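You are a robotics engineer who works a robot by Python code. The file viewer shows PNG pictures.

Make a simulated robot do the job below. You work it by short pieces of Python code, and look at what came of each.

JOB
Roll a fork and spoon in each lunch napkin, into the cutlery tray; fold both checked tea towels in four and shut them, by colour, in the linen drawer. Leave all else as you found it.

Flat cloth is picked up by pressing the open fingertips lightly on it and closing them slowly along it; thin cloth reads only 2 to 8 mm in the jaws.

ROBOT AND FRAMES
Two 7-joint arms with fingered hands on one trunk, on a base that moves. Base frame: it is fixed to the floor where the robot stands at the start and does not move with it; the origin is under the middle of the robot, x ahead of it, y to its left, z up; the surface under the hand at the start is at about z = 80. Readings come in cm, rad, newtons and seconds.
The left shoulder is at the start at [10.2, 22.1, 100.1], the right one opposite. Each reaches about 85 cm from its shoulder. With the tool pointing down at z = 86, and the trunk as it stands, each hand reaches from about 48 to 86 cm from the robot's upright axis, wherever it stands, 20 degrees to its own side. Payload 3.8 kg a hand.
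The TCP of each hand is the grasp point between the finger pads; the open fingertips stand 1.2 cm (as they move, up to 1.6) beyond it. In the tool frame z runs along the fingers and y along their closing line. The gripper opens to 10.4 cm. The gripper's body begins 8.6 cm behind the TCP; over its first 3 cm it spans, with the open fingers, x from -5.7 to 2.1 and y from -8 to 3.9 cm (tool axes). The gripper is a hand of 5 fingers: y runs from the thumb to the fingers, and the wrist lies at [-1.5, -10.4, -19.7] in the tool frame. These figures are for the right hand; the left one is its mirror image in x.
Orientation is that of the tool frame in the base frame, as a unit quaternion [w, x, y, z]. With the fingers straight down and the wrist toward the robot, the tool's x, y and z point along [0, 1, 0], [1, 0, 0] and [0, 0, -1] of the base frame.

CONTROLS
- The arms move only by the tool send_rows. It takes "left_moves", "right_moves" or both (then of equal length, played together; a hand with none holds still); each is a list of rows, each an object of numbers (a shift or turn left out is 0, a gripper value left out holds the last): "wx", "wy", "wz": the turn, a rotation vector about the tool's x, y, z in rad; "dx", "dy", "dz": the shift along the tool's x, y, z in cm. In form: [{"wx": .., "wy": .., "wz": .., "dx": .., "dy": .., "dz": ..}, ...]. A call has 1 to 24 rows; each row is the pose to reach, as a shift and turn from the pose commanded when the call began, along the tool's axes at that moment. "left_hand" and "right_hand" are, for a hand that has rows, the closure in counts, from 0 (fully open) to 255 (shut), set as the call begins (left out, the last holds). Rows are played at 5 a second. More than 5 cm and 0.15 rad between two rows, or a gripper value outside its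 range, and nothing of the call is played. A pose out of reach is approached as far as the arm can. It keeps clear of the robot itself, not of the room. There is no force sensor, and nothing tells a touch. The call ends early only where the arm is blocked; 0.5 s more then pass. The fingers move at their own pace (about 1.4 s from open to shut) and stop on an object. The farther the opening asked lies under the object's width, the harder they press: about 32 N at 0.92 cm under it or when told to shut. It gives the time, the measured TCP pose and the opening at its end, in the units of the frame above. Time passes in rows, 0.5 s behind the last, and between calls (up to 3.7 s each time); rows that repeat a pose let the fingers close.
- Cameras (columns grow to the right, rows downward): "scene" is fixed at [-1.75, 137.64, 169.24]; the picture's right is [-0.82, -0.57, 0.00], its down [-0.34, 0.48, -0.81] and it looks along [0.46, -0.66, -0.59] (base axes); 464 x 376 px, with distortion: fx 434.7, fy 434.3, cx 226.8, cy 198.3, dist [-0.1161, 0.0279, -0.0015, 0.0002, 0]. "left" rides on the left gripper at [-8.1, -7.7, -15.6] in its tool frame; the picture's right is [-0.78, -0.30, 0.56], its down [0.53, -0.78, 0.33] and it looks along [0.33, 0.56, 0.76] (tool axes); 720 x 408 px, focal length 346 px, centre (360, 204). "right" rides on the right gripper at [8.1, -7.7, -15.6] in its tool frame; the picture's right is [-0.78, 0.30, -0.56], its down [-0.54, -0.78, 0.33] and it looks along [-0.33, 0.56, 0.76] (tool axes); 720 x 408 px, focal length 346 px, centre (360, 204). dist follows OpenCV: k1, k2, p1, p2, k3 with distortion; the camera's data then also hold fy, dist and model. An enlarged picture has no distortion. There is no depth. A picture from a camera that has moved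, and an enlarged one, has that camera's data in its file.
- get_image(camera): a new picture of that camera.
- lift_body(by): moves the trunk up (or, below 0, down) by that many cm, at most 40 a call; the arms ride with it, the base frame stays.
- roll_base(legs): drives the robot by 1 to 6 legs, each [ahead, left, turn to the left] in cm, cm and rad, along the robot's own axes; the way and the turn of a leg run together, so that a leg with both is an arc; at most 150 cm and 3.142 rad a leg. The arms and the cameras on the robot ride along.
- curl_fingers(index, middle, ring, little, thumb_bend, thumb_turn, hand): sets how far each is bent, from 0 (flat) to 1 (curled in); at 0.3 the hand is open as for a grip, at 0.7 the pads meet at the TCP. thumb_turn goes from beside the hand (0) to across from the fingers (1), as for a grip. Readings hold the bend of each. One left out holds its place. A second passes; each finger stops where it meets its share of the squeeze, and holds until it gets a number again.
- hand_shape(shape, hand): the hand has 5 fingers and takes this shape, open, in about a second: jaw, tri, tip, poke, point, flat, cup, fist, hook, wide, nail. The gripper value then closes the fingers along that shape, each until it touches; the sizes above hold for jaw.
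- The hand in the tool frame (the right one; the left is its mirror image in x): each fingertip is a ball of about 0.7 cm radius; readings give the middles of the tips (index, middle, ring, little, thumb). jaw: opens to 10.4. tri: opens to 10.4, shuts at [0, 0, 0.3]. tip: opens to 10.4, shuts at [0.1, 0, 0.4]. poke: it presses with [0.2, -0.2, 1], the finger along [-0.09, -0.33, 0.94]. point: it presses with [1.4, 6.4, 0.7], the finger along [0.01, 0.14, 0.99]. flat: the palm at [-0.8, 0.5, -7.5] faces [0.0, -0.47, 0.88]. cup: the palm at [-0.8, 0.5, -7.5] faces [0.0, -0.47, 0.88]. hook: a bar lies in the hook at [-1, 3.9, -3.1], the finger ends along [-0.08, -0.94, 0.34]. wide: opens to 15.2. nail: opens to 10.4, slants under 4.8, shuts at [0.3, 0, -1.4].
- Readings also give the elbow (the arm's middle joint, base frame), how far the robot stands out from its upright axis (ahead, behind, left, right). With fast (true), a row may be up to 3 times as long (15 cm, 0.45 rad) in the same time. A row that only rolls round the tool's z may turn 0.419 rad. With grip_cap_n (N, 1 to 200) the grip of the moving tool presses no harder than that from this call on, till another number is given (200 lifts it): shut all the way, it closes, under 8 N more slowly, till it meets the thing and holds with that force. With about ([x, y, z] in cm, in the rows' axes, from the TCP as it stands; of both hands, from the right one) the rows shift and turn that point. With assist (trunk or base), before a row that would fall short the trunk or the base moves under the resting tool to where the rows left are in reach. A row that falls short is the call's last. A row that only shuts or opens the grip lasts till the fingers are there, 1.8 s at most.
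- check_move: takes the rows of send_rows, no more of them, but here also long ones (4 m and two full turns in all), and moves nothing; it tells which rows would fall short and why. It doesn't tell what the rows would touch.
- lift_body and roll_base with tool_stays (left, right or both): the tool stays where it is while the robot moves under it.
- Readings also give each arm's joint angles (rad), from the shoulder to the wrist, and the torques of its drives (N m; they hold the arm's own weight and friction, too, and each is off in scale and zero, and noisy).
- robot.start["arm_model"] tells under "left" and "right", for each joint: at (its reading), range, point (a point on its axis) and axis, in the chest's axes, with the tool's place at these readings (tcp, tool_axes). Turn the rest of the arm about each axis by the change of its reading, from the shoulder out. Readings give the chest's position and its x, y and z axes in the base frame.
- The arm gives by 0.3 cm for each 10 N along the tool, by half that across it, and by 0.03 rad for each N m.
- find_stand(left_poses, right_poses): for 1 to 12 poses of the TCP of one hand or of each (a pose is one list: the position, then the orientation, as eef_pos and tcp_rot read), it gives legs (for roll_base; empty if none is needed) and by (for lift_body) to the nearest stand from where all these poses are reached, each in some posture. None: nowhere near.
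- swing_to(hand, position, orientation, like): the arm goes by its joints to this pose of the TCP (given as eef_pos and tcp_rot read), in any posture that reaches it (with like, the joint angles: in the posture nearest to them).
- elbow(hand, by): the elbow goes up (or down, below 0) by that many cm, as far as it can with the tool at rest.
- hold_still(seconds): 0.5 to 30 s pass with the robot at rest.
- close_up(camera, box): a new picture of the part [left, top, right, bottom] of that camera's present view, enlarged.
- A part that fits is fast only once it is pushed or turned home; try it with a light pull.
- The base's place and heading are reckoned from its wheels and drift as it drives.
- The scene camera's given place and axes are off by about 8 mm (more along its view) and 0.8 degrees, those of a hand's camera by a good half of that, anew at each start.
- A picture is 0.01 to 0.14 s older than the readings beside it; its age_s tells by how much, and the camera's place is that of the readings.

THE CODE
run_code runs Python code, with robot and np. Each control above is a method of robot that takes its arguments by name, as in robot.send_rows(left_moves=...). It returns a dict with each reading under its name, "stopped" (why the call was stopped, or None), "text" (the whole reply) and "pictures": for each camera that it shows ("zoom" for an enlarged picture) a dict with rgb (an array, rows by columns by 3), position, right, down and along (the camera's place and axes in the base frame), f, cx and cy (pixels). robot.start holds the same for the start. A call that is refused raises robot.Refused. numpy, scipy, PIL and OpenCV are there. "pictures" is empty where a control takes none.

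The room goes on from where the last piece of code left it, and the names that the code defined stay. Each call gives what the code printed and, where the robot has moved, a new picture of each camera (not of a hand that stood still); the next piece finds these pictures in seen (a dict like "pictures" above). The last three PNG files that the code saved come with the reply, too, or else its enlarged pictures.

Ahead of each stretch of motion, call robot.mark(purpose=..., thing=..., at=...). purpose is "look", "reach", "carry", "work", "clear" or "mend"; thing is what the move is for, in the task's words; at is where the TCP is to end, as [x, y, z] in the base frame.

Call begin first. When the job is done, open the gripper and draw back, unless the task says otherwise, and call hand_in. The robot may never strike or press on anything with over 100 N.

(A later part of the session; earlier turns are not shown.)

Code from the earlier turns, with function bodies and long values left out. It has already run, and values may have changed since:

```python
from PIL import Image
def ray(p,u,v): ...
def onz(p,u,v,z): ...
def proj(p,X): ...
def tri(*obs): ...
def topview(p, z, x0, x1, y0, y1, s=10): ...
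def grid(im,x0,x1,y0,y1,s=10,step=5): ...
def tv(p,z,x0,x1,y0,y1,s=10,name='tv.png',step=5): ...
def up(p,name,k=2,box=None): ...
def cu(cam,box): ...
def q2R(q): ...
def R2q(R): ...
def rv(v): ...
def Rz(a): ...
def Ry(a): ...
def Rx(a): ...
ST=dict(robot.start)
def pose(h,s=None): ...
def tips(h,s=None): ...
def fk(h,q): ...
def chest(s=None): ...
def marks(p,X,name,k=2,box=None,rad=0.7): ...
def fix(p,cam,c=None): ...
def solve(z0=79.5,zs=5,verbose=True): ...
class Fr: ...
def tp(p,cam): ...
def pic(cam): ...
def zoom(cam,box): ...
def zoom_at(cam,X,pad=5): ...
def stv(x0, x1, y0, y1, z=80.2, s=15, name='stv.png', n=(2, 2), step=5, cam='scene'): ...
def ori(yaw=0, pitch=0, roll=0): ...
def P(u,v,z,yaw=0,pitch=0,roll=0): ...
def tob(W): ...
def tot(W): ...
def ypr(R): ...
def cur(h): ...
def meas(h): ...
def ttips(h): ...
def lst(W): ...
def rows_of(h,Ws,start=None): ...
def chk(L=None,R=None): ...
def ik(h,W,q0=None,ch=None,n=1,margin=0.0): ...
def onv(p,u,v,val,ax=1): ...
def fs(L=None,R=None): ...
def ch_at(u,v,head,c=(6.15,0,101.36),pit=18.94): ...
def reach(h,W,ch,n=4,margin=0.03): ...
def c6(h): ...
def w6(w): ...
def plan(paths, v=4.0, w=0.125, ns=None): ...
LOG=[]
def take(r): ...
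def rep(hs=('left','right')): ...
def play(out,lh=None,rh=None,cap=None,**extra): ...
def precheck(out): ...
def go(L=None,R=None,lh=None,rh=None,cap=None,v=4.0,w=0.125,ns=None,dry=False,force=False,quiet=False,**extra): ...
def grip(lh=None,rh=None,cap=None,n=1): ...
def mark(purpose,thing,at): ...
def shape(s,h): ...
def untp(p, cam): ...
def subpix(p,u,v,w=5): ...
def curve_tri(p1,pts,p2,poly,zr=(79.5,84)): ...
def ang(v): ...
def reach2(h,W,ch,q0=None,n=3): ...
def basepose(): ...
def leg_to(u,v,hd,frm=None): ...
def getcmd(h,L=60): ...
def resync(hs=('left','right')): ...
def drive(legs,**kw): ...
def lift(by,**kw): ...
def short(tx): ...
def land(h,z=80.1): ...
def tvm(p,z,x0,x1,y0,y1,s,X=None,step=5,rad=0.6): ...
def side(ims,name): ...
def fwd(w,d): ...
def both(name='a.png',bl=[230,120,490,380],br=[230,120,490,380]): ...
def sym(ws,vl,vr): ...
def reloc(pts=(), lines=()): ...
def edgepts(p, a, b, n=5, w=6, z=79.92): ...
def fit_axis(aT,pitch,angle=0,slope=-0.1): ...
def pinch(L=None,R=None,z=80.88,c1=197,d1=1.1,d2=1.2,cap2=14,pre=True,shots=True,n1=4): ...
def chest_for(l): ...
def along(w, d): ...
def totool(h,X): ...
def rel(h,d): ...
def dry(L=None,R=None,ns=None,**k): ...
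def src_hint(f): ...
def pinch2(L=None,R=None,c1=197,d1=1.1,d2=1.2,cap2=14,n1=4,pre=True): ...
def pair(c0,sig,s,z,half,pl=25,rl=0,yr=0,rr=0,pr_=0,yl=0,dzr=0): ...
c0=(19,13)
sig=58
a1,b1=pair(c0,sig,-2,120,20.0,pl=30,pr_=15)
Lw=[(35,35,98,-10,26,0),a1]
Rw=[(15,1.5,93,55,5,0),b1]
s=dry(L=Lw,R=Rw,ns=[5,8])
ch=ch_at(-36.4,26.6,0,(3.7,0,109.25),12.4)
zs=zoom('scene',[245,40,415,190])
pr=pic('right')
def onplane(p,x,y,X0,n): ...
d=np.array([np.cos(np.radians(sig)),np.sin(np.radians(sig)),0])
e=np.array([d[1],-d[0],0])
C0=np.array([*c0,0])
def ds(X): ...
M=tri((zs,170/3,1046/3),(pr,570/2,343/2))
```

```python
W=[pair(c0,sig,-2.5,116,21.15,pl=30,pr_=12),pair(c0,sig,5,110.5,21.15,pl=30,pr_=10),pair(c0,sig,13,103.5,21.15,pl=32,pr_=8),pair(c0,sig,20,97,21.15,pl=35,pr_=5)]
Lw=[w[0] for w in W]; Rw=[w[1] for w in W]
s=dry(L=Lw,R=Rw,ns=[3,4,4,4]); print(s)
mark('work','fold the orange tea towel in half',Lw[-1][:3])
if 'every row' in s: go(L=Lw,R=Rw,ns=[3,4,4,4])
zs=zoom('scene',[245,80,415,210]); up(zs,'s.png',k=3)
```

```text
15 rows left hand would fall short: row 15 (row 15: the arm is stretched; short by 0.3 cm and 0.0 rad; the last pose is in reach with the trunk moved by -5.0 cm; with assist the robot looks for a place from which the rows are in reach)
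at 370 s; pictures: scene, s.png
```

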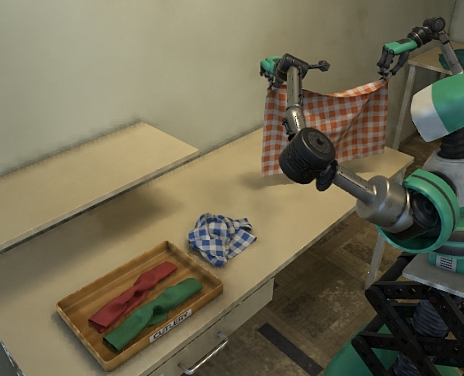

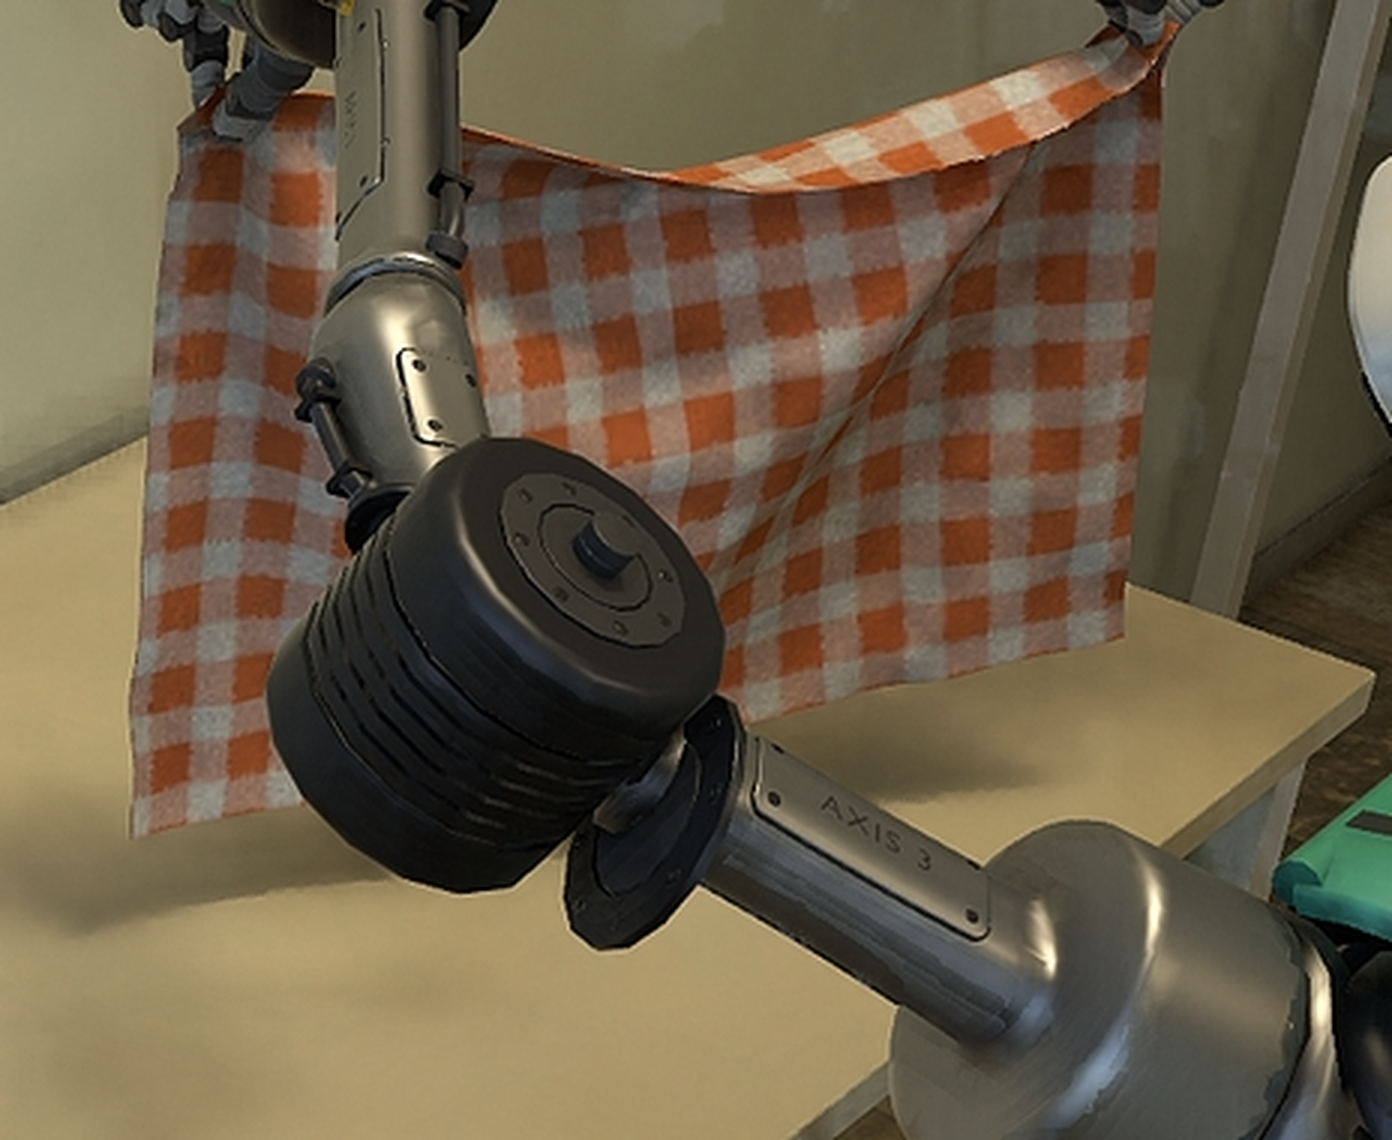

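```python
c0=(18.6,15); C0=np.array([*c0,0])
W=[pair(c0,sig,-2.5,116,21.15,pl=30,pr_=12),pair(c0,sig,5,110.5,21.15,pl=30,pr_=10),pair(c0,sig,13,103.5,21.15,pl=34,pr_=8),pair(c0,sig,20,97,21.15,pl=40,pr_=5)]
Lw=[w[0] for w in W]; Rw=[w[1] for w in W]
s=dry(L=Lw,R=Rw,ns=[3,4,4,4]); print(s)
mark('work','fold the orange tea towel in half',Lw[-1][:3])
if 'every row' in s: go(L=Lw,R=Rw,ns=[3,4,4,4])
zs=zoom('scene',[245,80,415,210]); up(zs,'s.png',k=3)
```

```text
15 rows every row is in reach
left at [46.62 22.32 97.13] [-32.1  40.    0.1] err [-0.15 -0.02  0.13] w 0.02 tipz [ 96.9   97.14 101.79 102.22  96.28] elbow [ -0.  48. 107.]
right at [ 24.22 -13.49  96.89] [58.1  4.8  0.3] err [-0.13  0.05 -0.11] w 0.37 tipz [ 96.62  96.69 103.31 103.95  96.81] elbow [-12. -19. 105.]
at 373 s; pictures: scene, right, left, s.png
```

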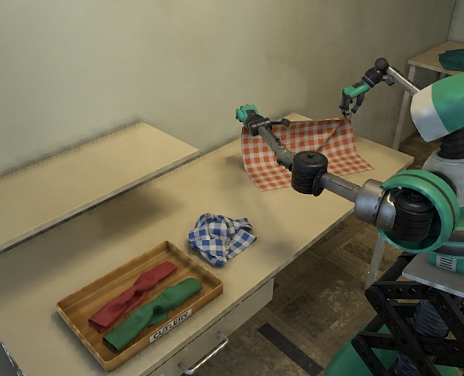

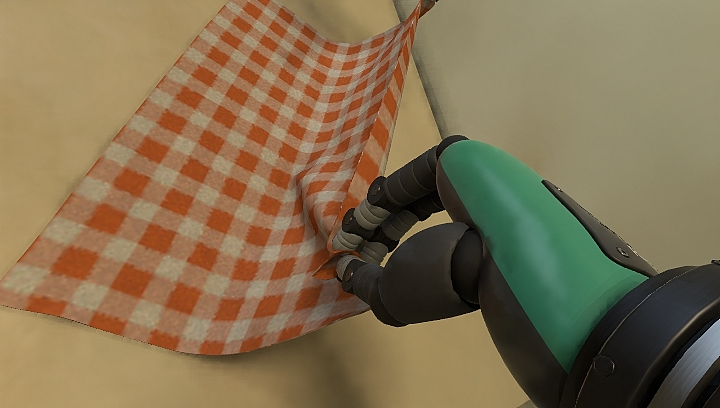

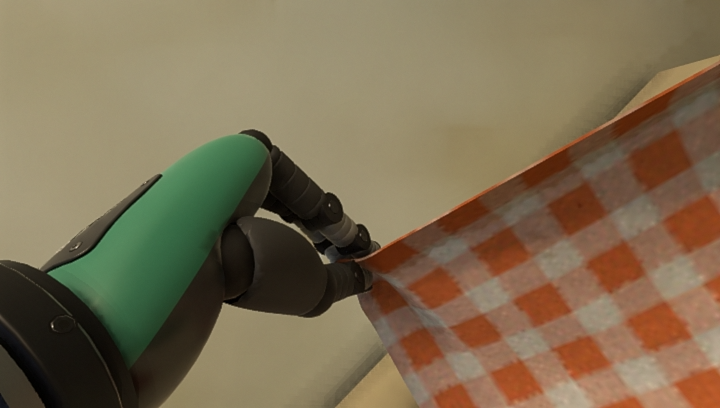

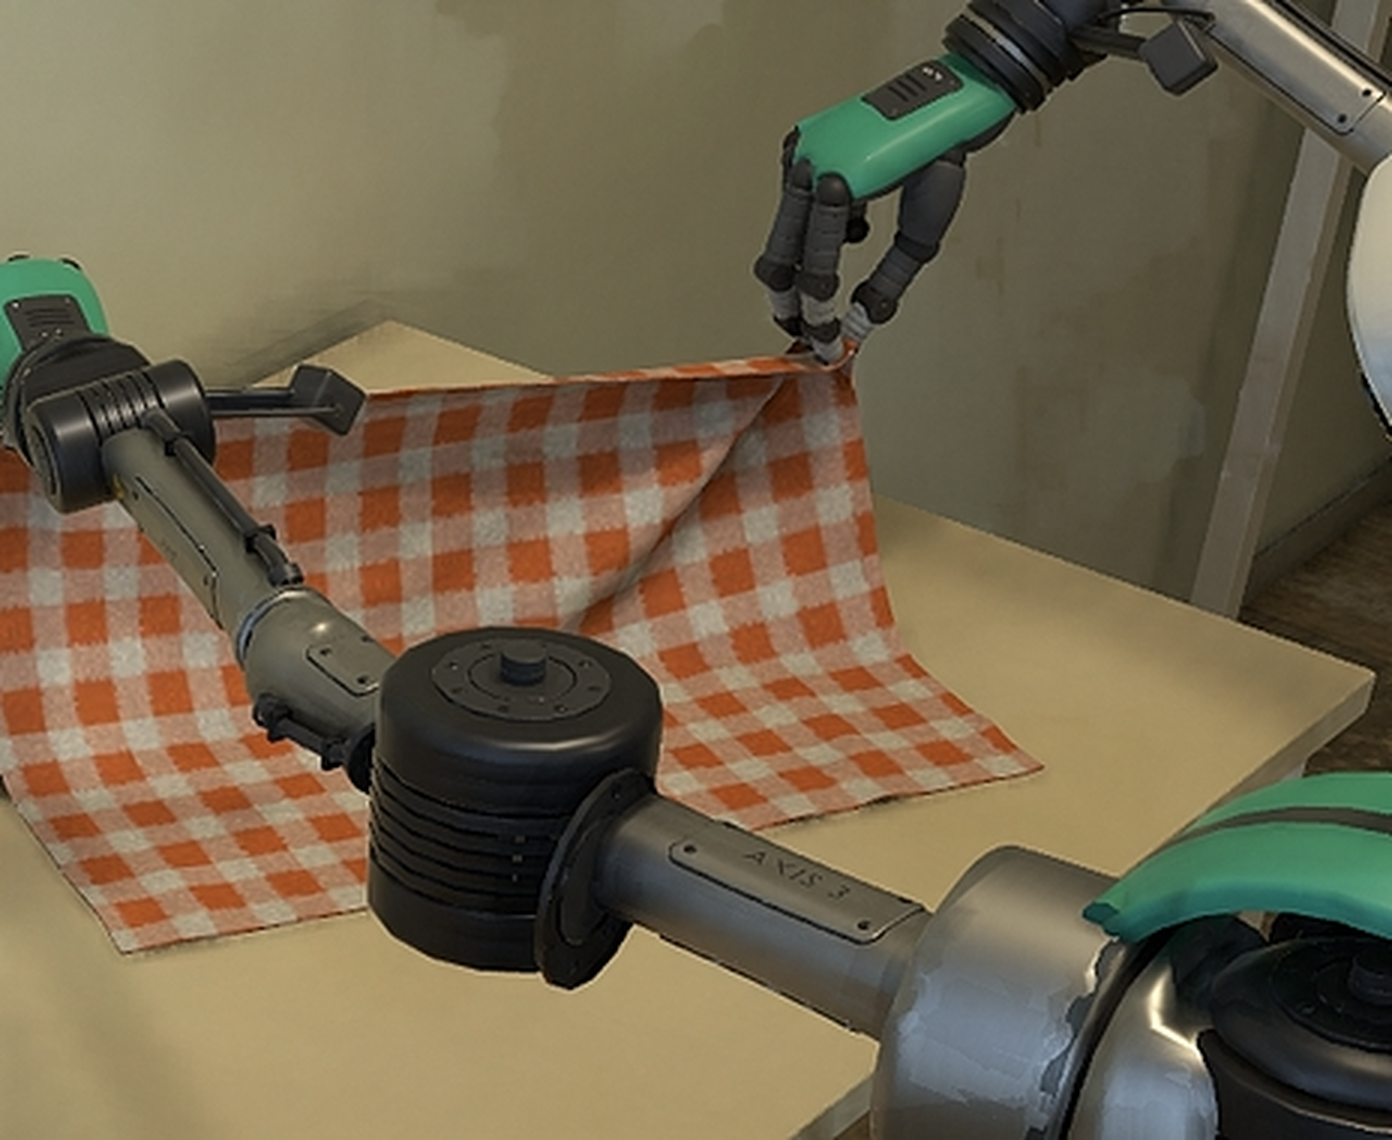

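```python
Mb=onz(zs,123/3,953/3,80.1); Ab=onz(zs,1044/3,768/3,80.1); print(Mb,Ab,ds(Mb),ds(Ab),np.linalg.norm(Mb-Ab))
pr=pic('right')
print(ds(onz(pr,1,305,80.1)),ds(onz(pr,230,0,80.1)),ds(onz(pr,1,285,80.1)),ds(onz(pr,130,112,80.1)), ds(onz(pr,130,338,80.1)))
zr=zoom('right',[270,200,410,330]); zl=zoom('left',[290,200,450,330])
za=zoom('scene',[335,100,362,125]); zb=zoom('scene',[232,100,268,140])
side([Image.fromarray(zl['rgb']),Image.fromarray(zr['rgb'])],'a.png')
side([Image.fromarray(zb['rgb']),Image.fromarray(za['rgb'])],'b.png')
print(ST['left_fingertips'],ST['right_fingertips'])
```

```text
[29.2 34.1 80.1] [ 7.45 -9.92 80.1 ] [21.8 -1.1 80.1] [-27.    3.8  80.1] 49.09763716971051
[-27.1   4.8  80.1] [14.5 -0.5 80.1] [-26.1   4.   80.1] [-9.2  1.5 80.1] [-26.2  12.6  80.1]
[[-0.8, 0.02, 0.31], [1.06, 0.43, 0.35], [2.54, -0.48, -6.48], [3.71, -0.48, -7.04], [0.43, -0.89, 0.37]] [[0.89, 0.85, 0.35], [-0.98, 0.65, 0.25], [-2.49, -0.49, -6.5], [-3.68, -0.64, -7.16], [0.13, -0.36, 0.05]]
at 373 s; pictures: a.png, b.png
```

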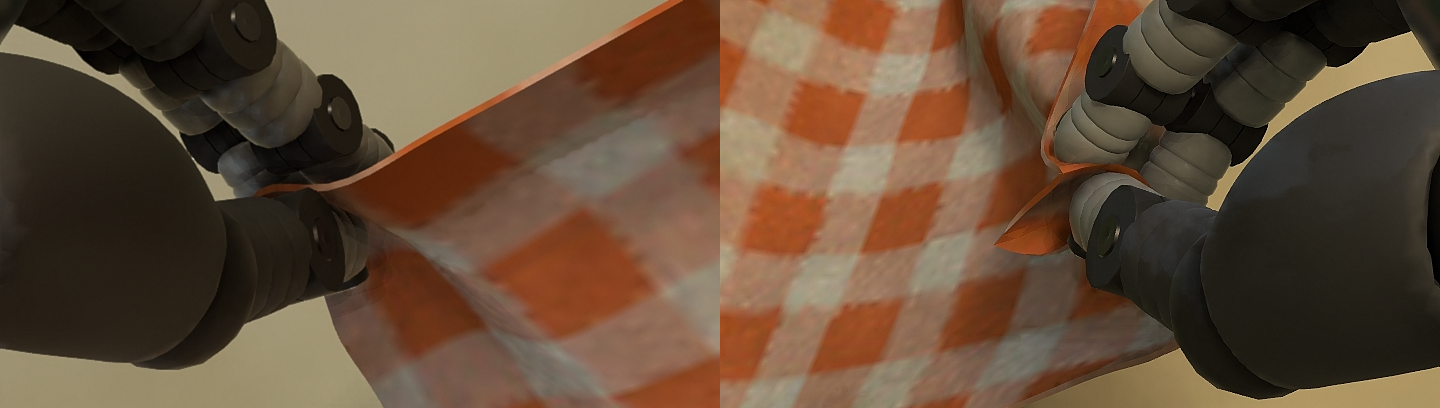

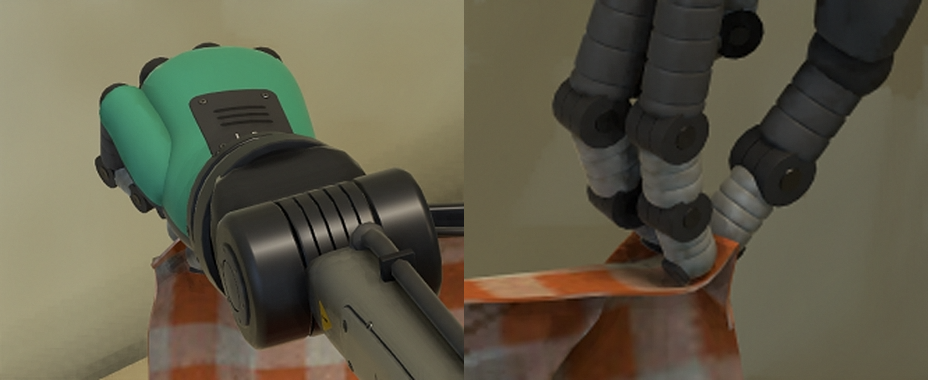

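```python
cm=(Mb+Ab)/2; dd=(Mb-Ab)/np.linalg.norm(Mb-Ab); sig=float(np.degrees(np.arctan2(dd[1],dd[0]))); print(cm,sig)
d=np.array([dd[0],dd[1],0]); e=np.array([d[1],-d[0],0]); C0=np.array([cm[0],cm[1],0])
def wp(dv,ev,z,yaw,pit=0,rol=0):
    p=C0+dv*d+ev*e; return (p[0],p[1],z,yaw,pit,rol)
def two(el,er,z,pl,pr_=0.5,rr=0,dl=22.4,dr=-19.9,zr=None):
    return wp(dl,el,z,sig-90,pl),wp(dr,er,z if zr is None else zr,sig,pr_,rr)
W=[two(19.5,19.5,95,40,3),two(13,13.3,94.3,36,2),two(7.5,7.9,90.5,30,1,-5),two(3.3,3.8,85.5,25,0.5,-8)]
Lw=[w[0] for w in W]; Rw=[w[1] for w in W]
s=dry(L=Lw,R=Rw,ns=[2,3,3,3]); print(s)
mark('work','fold the orange tea towel in half',Lw[-1][:3])
if 'every row' in s: go(L=Lw,R=Rw,ns=[2,3,3,3])
zs=zoom('scene',[230,110,390,210]); up(zs,'s.png',k=3)
```

```text
[18.33 12.09 80.1 ] 63.71157207411988
11 rows every row is in reach
left at [31.14 30.84 85.64] [-26.2  25.1   0.3] err [-0.06  0.13  0.14] w 0.02 tipz [85.36 85.51 91.31 91.83 84.93] elbow [-7. 63. 96.]
right at [12.91 -7.43 85.53] [63.4  0.3 -7.9] err [-0.01  0.    0.03] w 0.39 tipz [85.07 85.42 92.31 93.12 85.46] elbow [-25. -25. 107.]
at 377 s; pictures: scene, right, left, s.png
```

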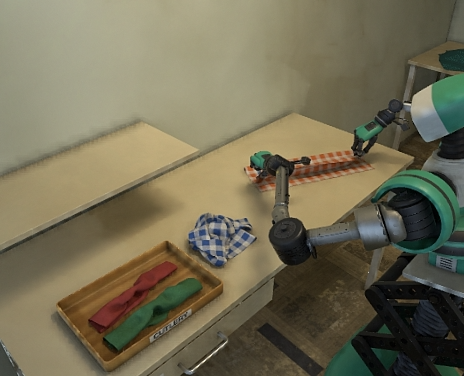

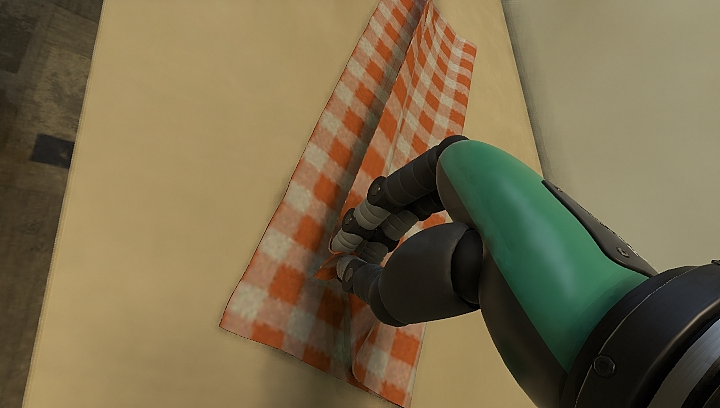

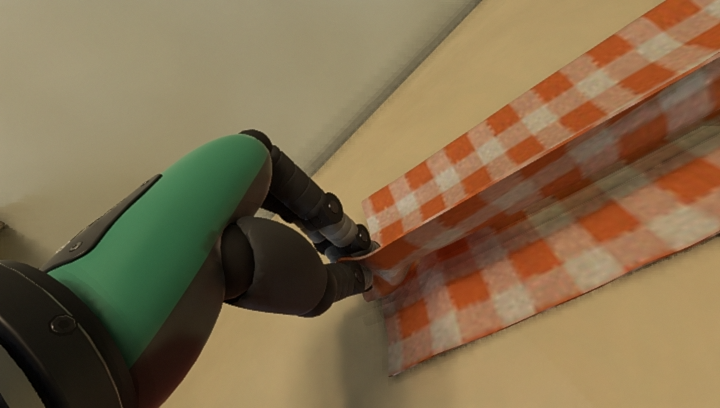

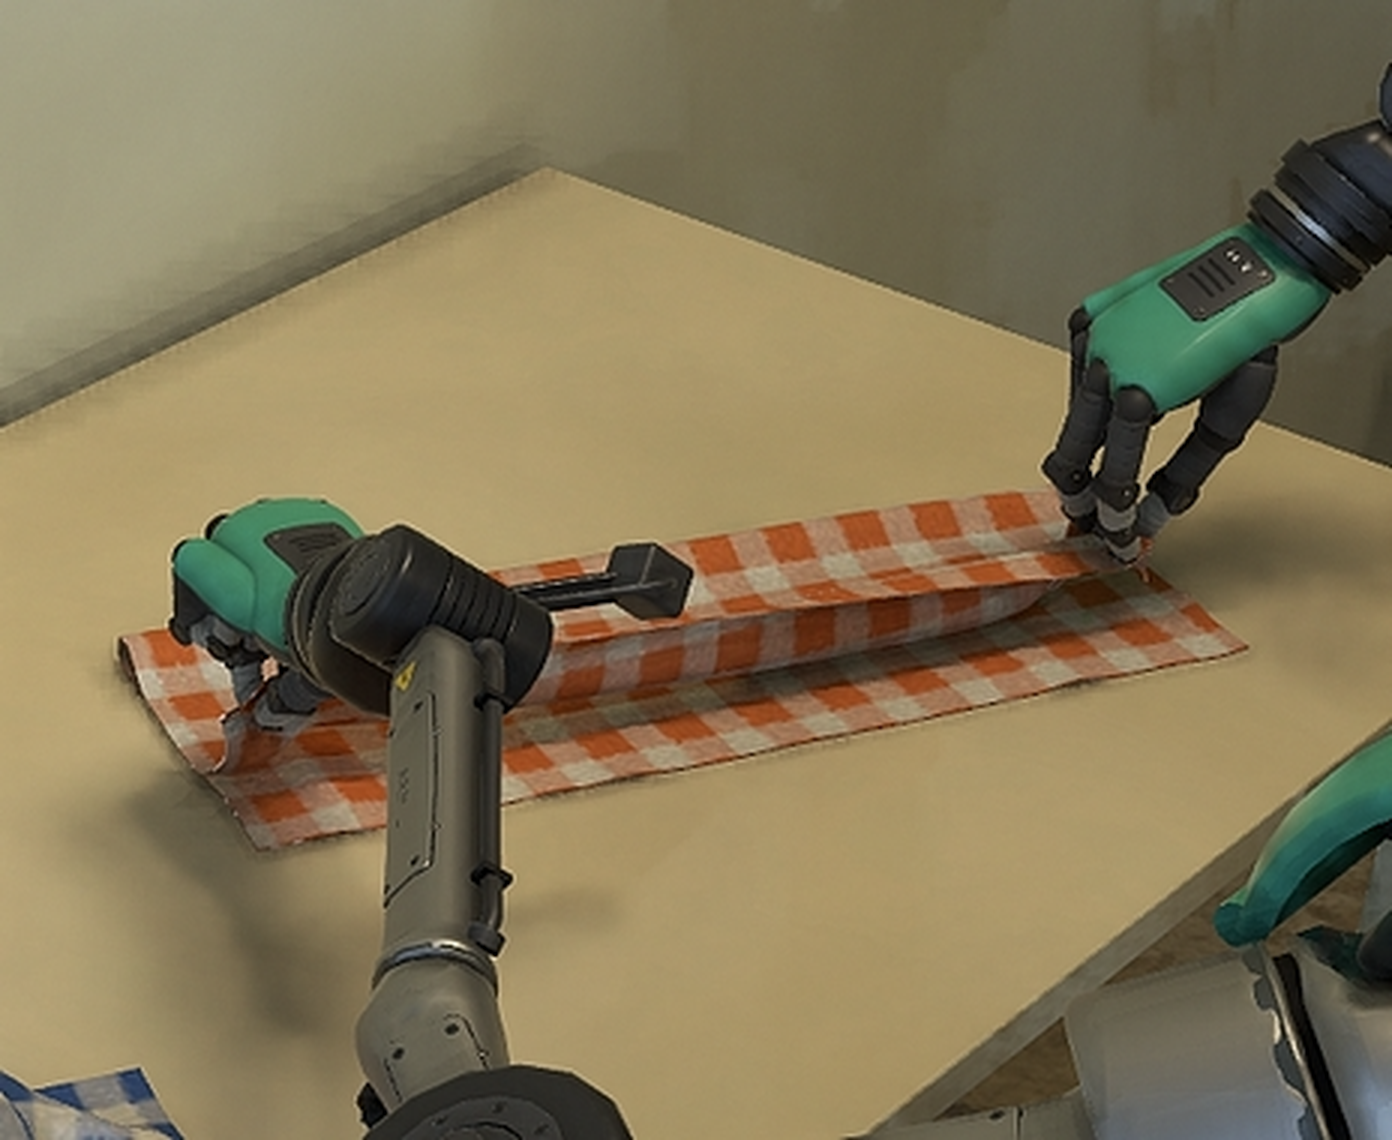

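```python
import cv2
from PIL import ImageDraw
def tvd(p,z,d0,d1,e0,e1,s=16,X=None,step=5,fr=None):
    C_,d_,e_=fr if fr else (C0,d,e)
    W_=int((d1-d0)*s);H_=int((e1-e0)*s)
    dv=d1-np.arange(W_)/s; ev=e1-np.arange(H_)/s
    D,E=np.meshgrid(dv,ev)
    Pw=C_[None,None]+D[...,None]*d_+E[...,None]*e_; Pw[...,2]=z
    q=np.array(proj(p,Pw.reshape(-1,3)))
    if q.shape[0]==2 and q.shape[-1]!=2: q=q.T
    q=q.reshape(H_,W_,-1).astype(np.float32)
    im=cv2.remap(p['rgb'],q[...,0],q[...,1],cv2.INTER_CUBIC)
    I=Image.fromarray(im); dr=ImageDraw.Draw(I,'RGBA')
    for t in range(int(np.ceil(d0/step))*step,int(d1)+1,step):
        x=(d1-t)*s; dr.line([(x,0),(x,H_)],fill=(255,255,255,70)); dr.text((x+2,2),str(t),fill=(0,255,255))
    for t in range(int(np.ceil(e0/step))*step,int(e1)+1,step):
        y=(e1-t)*s; dr.line([(0,y),(W_,y)],fill=(255,255,255,70)); dr.text((2,y+2),str(t),fill=(255,255,0))
    if X is not None:
        for x_ in X:
            a=(d1-(np.array(x_)-C_)@d_)*s; b=(e1-(np.array(x_)-C_)@e_)*s; r=0.6*s; dr.ellipse([a-r,b-r,a+r,b+r],outline=(255,255,0))
    return I
def stack(ims,name):
    W_=max(i.width for i in ims); I=Image.new('RGB',(W_,sum(i.height for i in ims))); y=0
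    for i in ims: I.paste(i,(0,y)); y+=i.height
    I.save(name)
pl=pic('left');pr=pic('right')
stack([tvd(p,80.3,-30,30,-3,22,16) for p in (pl,pr,zs)],'t.png')
```

```text
at 377 s; pictures: t.png
```

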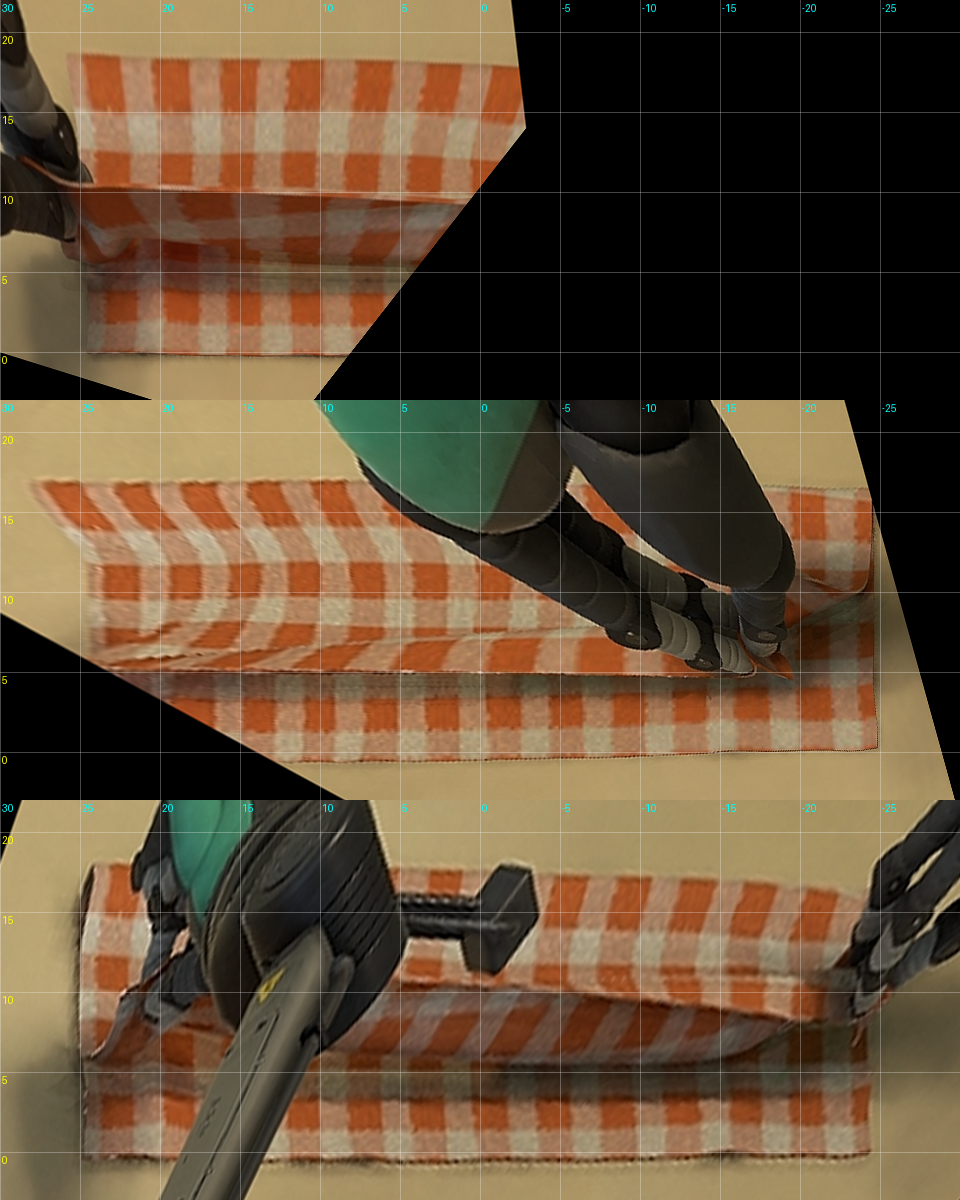

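```python
W=[two(7.5,7.9,92.5,30,1,-5),two(14.5,14.7,96,36,2),two(20.4,20.4,93.6,42,3),two(14,14.2,93.2,36,2),two(8,8.3,90,30,1,-5),two(3.0,3.5,85,25,0.5,-8)]
Lw=[w[0] for w in W]; Rw=[w[1] for w in W]
s=dry(L=Lw,R=Rw,ns=[3,3,3,3,3,3]); print(s)
mark('mend','even out the first fold of the orange tea towel',Lw[-1][:3])
if 'every row' in s: go(L=Lw,R=Rw,ns=[3,3,3,3,3,3])
pl=pic('left');pr=pic('right');zs=zoom('scene',[230,110,390,210])
stack([tvd(p,80.4,-30,30,-3,22,16) for p in (pl,pr,zs)],'t.png')
```

```text
18 rows every row is in reach
left at [30.8  30.97 85.02] [-26.1  25.4   0.2] err [-0.13  0.13  0.02] w 0.02 tipz [84.75 84.84 90.68 91.19 84.28] elbow [-8. 63. 95.]
right at [12.79 -7.36 85.13] [63.8  0.5 -8.2] err [ 0.13 -0.05  0.13] w 0.39 tipz [84.66 85.03 91.91 92.73 85.06] elbow [-25. -25. 107.]
at 381 s; pictures: scene, right, left, t.png
```

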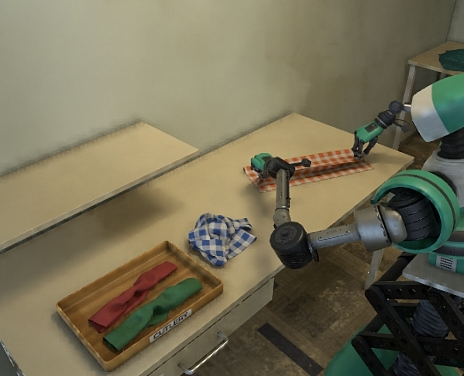

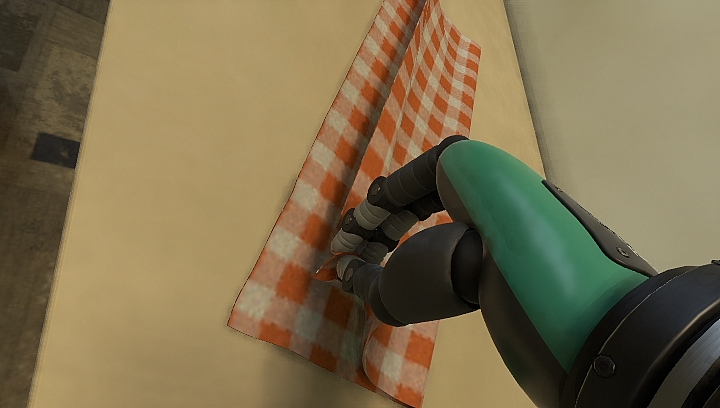

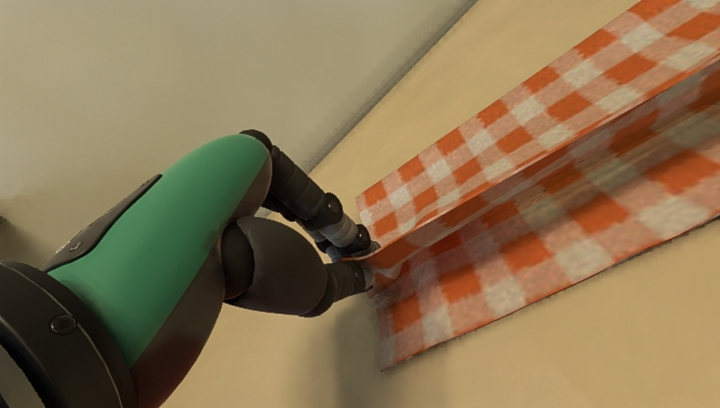

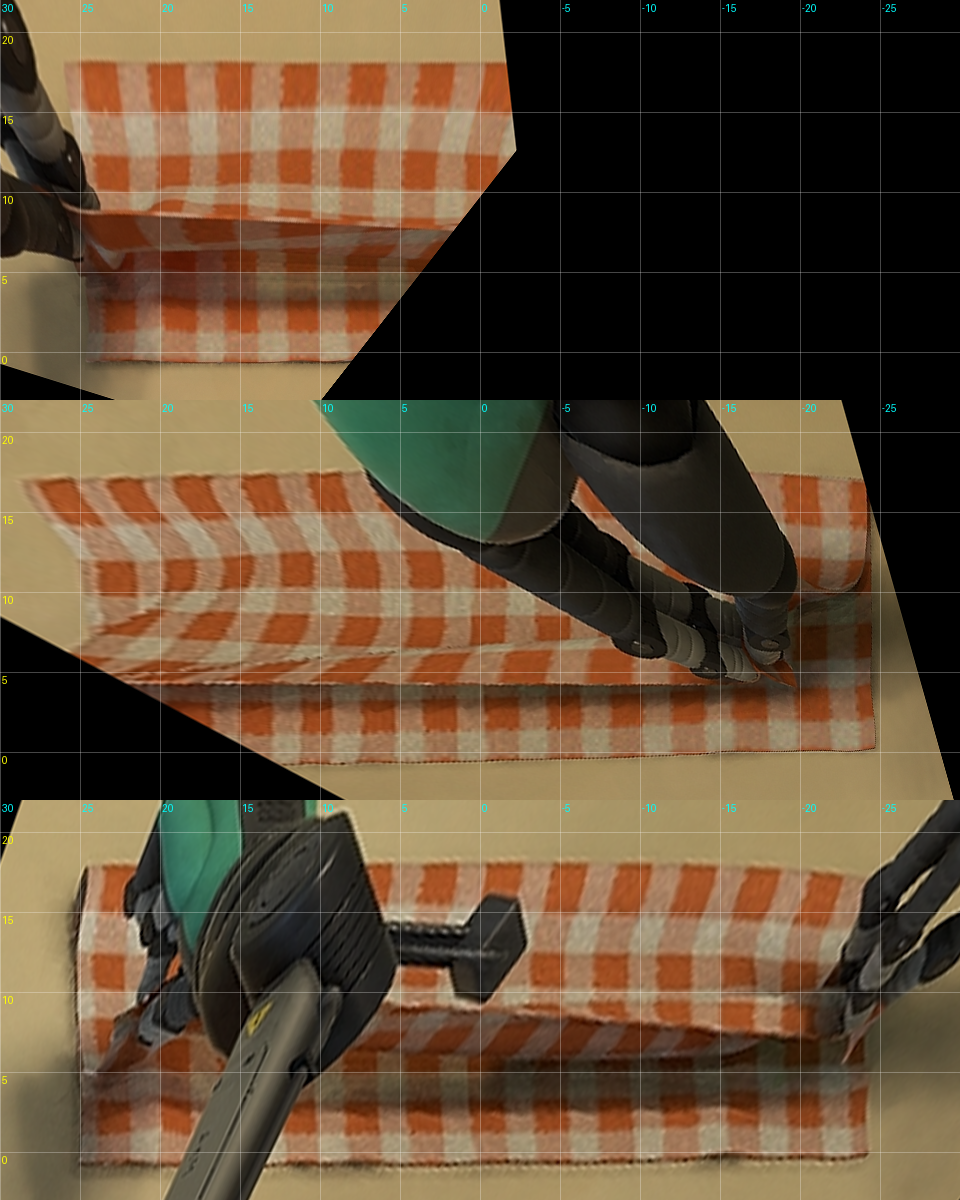

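```python
a,b=two(0.4,1.2,82.3,22,0.5,-5,zr=81.7)
mark('work','fold the orange tea towel in half',a[:3])
go(L=[a],R=[b],ns=[4])
zl=zoom('left',[270,200,470,380]); zr=zoom('right',[230,180,430,380]); side([Image.fromarray(zl['rgb']),Image.fromarray(zr['rgb'])],'a.png')
```

```text
left at [28.52 32.   82.28] [-26.4  22.2   0.2] err [-0.09  0.   -0.02] w 0.02 tipz [82.   82.07 88.11 88.63 81.57] elbow [-9. 65. 95.]
right at [10.5  -6.34 81.77] [63.7  0.3 -5. ] err [-0.09 -0.05  0.07] w 0.39 tipz [81.23 81.61 88.46 89.22 81.71] elbow [-26. -25. 107.]
at 382 s; pictures: scene, right, left, a.png
```

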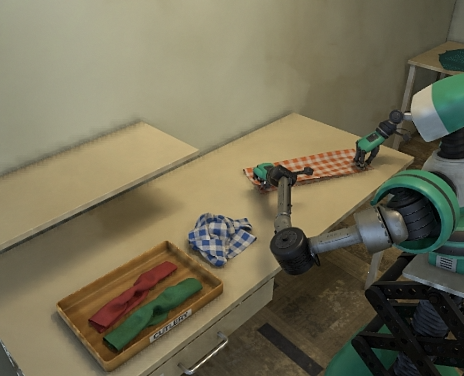

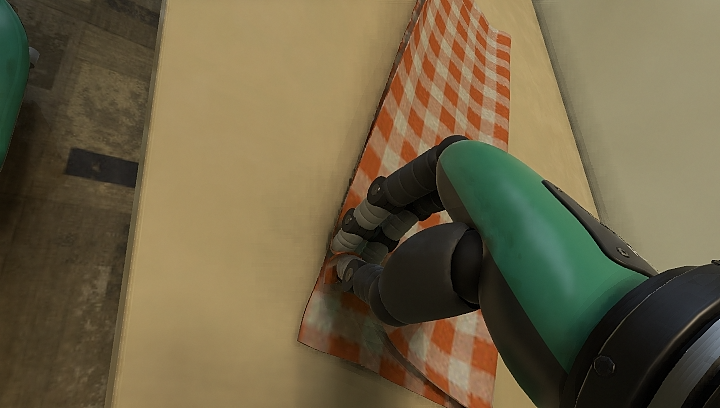

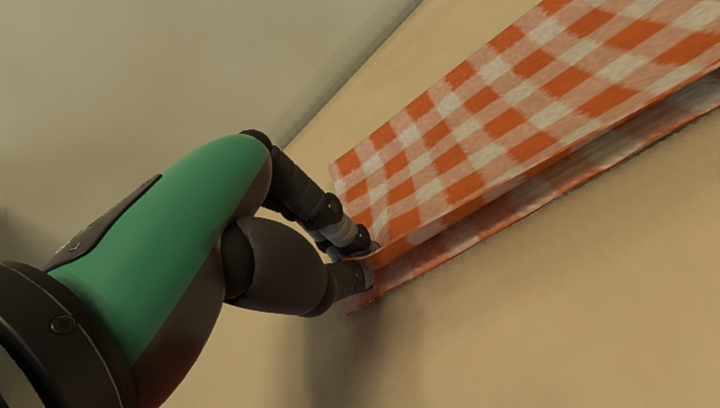

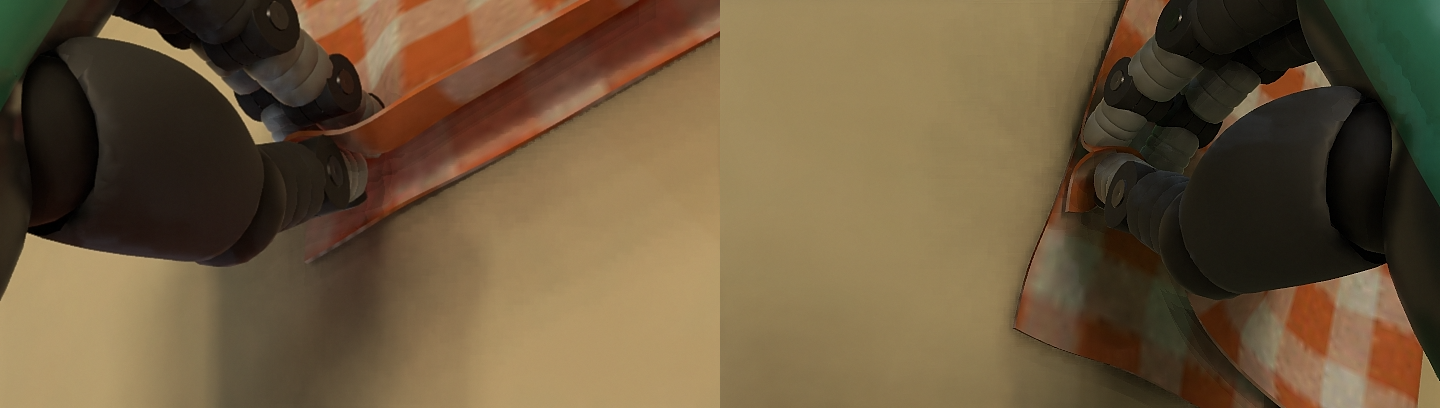

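```python
mark('clear','orange tea towel folded in half',wp(22.4,-5,88,0)[:3])
Lw=[wp(22.4,0.2,82.7,sig-90,22),wp(22.4,-3.5,82.8,sig-90,22),wp(21,-6,89,sig-90,18)]
Rw=[wp(-21.9,1.2,81.45,sig,0.8,-1),wp(-22.6,1.2,82.0,sig,0.8,0),wp(-21,1.5,89,sig,2,0)]
go(L=Lw,R=Rw,lh=190,rh=150,ns=[3,3,3])
pl=pic('left');pr=pic('right');zs=zoom('scene',[230,110,390,210])
stack([tvd(p,80.3,-30,30,-4,21,16) for p in (pl,pr,zs)],'t.png')
```

```text
left at [22.21 33.7  88.91] [-26.2  18.    0.3] err [-0.04  0.13 -0.09] w 2.65 tipz [89.13 89.17 93.91 94.59 87.99] elbow [-10.  68.  98.]
right at [10.48 -7.38 88.93] [63.7  2.  -0.1] err [ 0.11  0.03 -0.07] w 4.28 tipz [88.7  88.58 94.46 95.09 88.48] elbow [-25. -25. 108.]
at 385 s; pictures: scene, right, left, t.png
```

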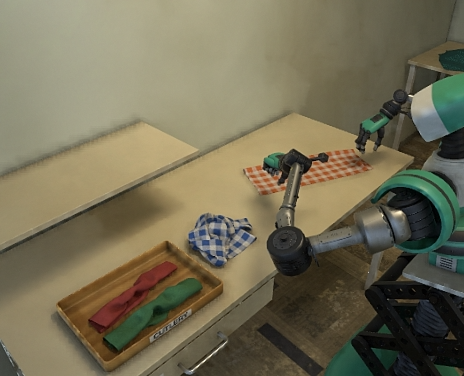

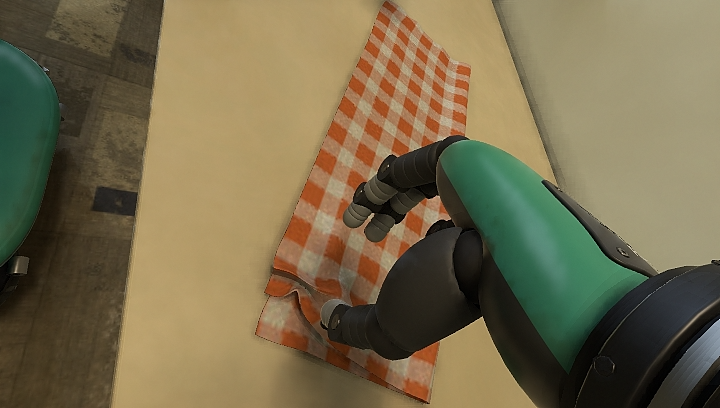

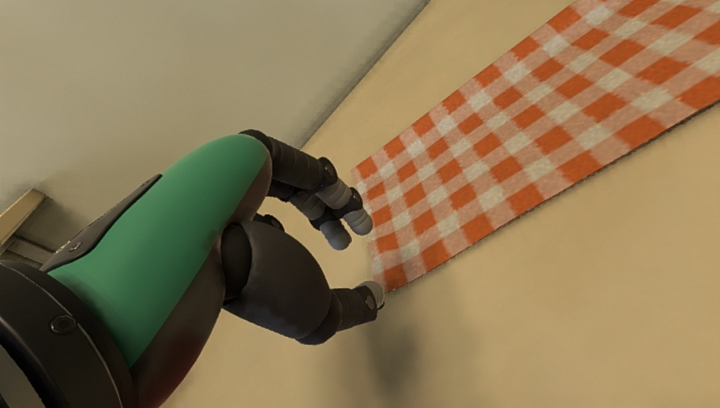

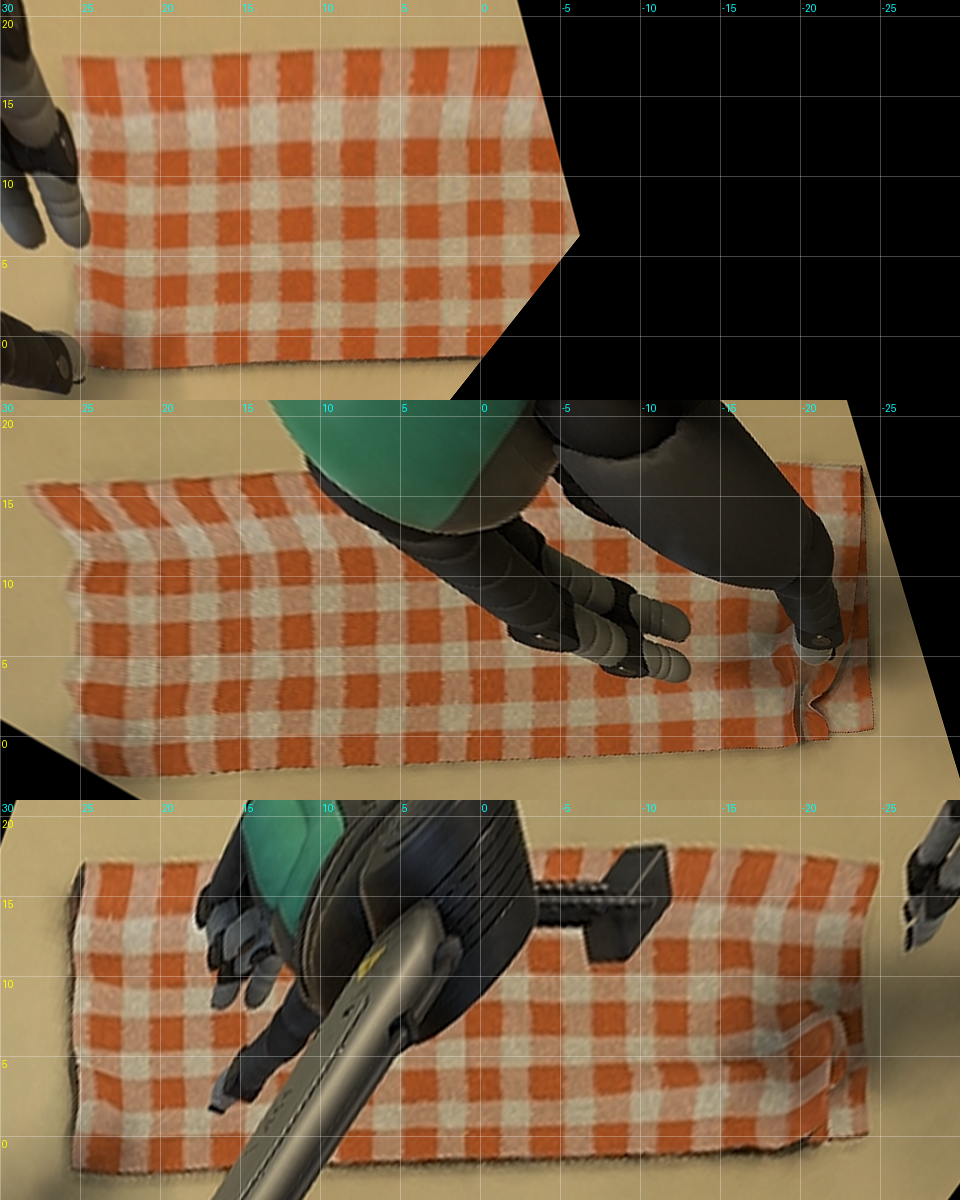

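```python
zd=zoom('scene',[130,270,290,376]); up(zd,'s.png',k=3)
print(seen['right']['rgb'].shape)
# earlier views that show the handle
cand=[(i,r['t']) for i,r in enumerate(LOG) if isinstance(r,dict) and r.get('pictures') and 'right' in r['pictures'] and 330<r['t']<372]
print(cand)
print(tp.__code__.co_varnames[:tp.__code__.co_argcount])
```

```text
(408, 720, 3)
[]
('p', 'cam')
at 385 s; pictures: s.png
```

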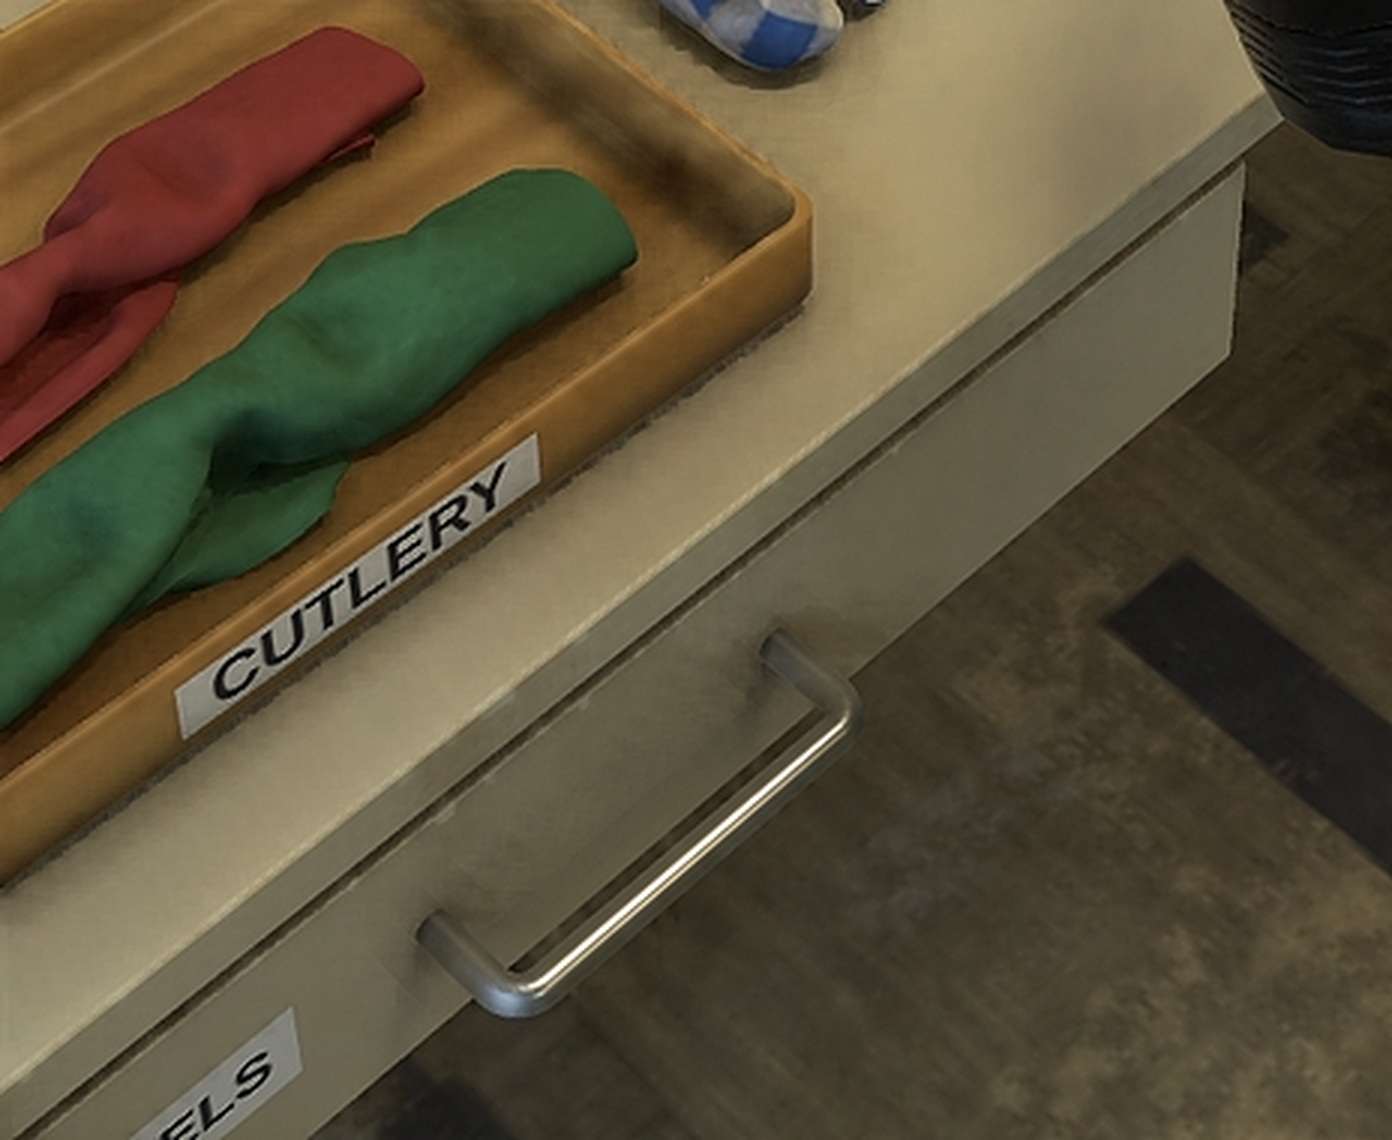

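```python
print('edge',onz(zd,650/3,577/3,79.92))
for uf in [-0.5,0,0.5,1,2]:
    a=onv(zd,431/3,926/3,uf,0); b=onv(zd,774/3,646/3,uf,0)
    a2=onz(zd,515/3,1003/3,a[2]); b2=onz(zd,852/3,712/3,b[2])
    print(uf,a.round(1),b.round(1),a2.round(1),b2.round(1),'front',onv(zd,1245/3,163/3,uf,0).round(1),onv(zd,1231/3,352/3,uf,0).round(1),'top',onv(zd,700/3,600/3,uf,0).round(1))
print('table underside',onv(zd,700/3,587/3,0,0))
```

```text
edge [-0.17 88.88 79.92]
-0.5 [-0.5 98.2 72.9] [-0.5 84.3 72.7] [-4.1 98.1 72.9] [-4.  84.3 72.7] front [-0.5 61.8 77.7] [-0.5 61.7 68.2] top [-0.5 87.3 77.7]
0 [ 0.  97.9 72. ] [ 0.  83.8 71.8] [-3.6 97.8 72. ] [-3.5 83.8 71.8] front [ 0.  61.1 76.8] [ 0.  61.  67.3] top [ 0.  86.8 76.8]
0.5 [ 0.5 97.5 71.1] [ 0.5 83.3 70.9] [-3.2 97.4 71.1] [-3.  83.4 70.9] front [ 0.5 60.4 76. ] [ 0.5 60.4 66.3] top [ 0.5 86.4 76. ]
1 [ 1.  97.2 70.2] [ 1.  82.9 70.1] [-2.7 97.1 70.2] [-2.6 82.9 70.1] front [ 1.  59.7 75.1] [ 1.  59.7 65.4] top [ 1.  85.9 75.1]
2 [ 2.  96.5 68.4] [ 2.  81.9 68.3] [-1.8 96.4 68.4] [-1.6 82.  68.3] front [ 2.  58.4 73.4] [ 2.  58.3 63.5] top [ 2.  85.1 73.5]
table underside [ 0.   86.79 77.43]
at 385 s; pictures: none, as the robot has not moved
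```

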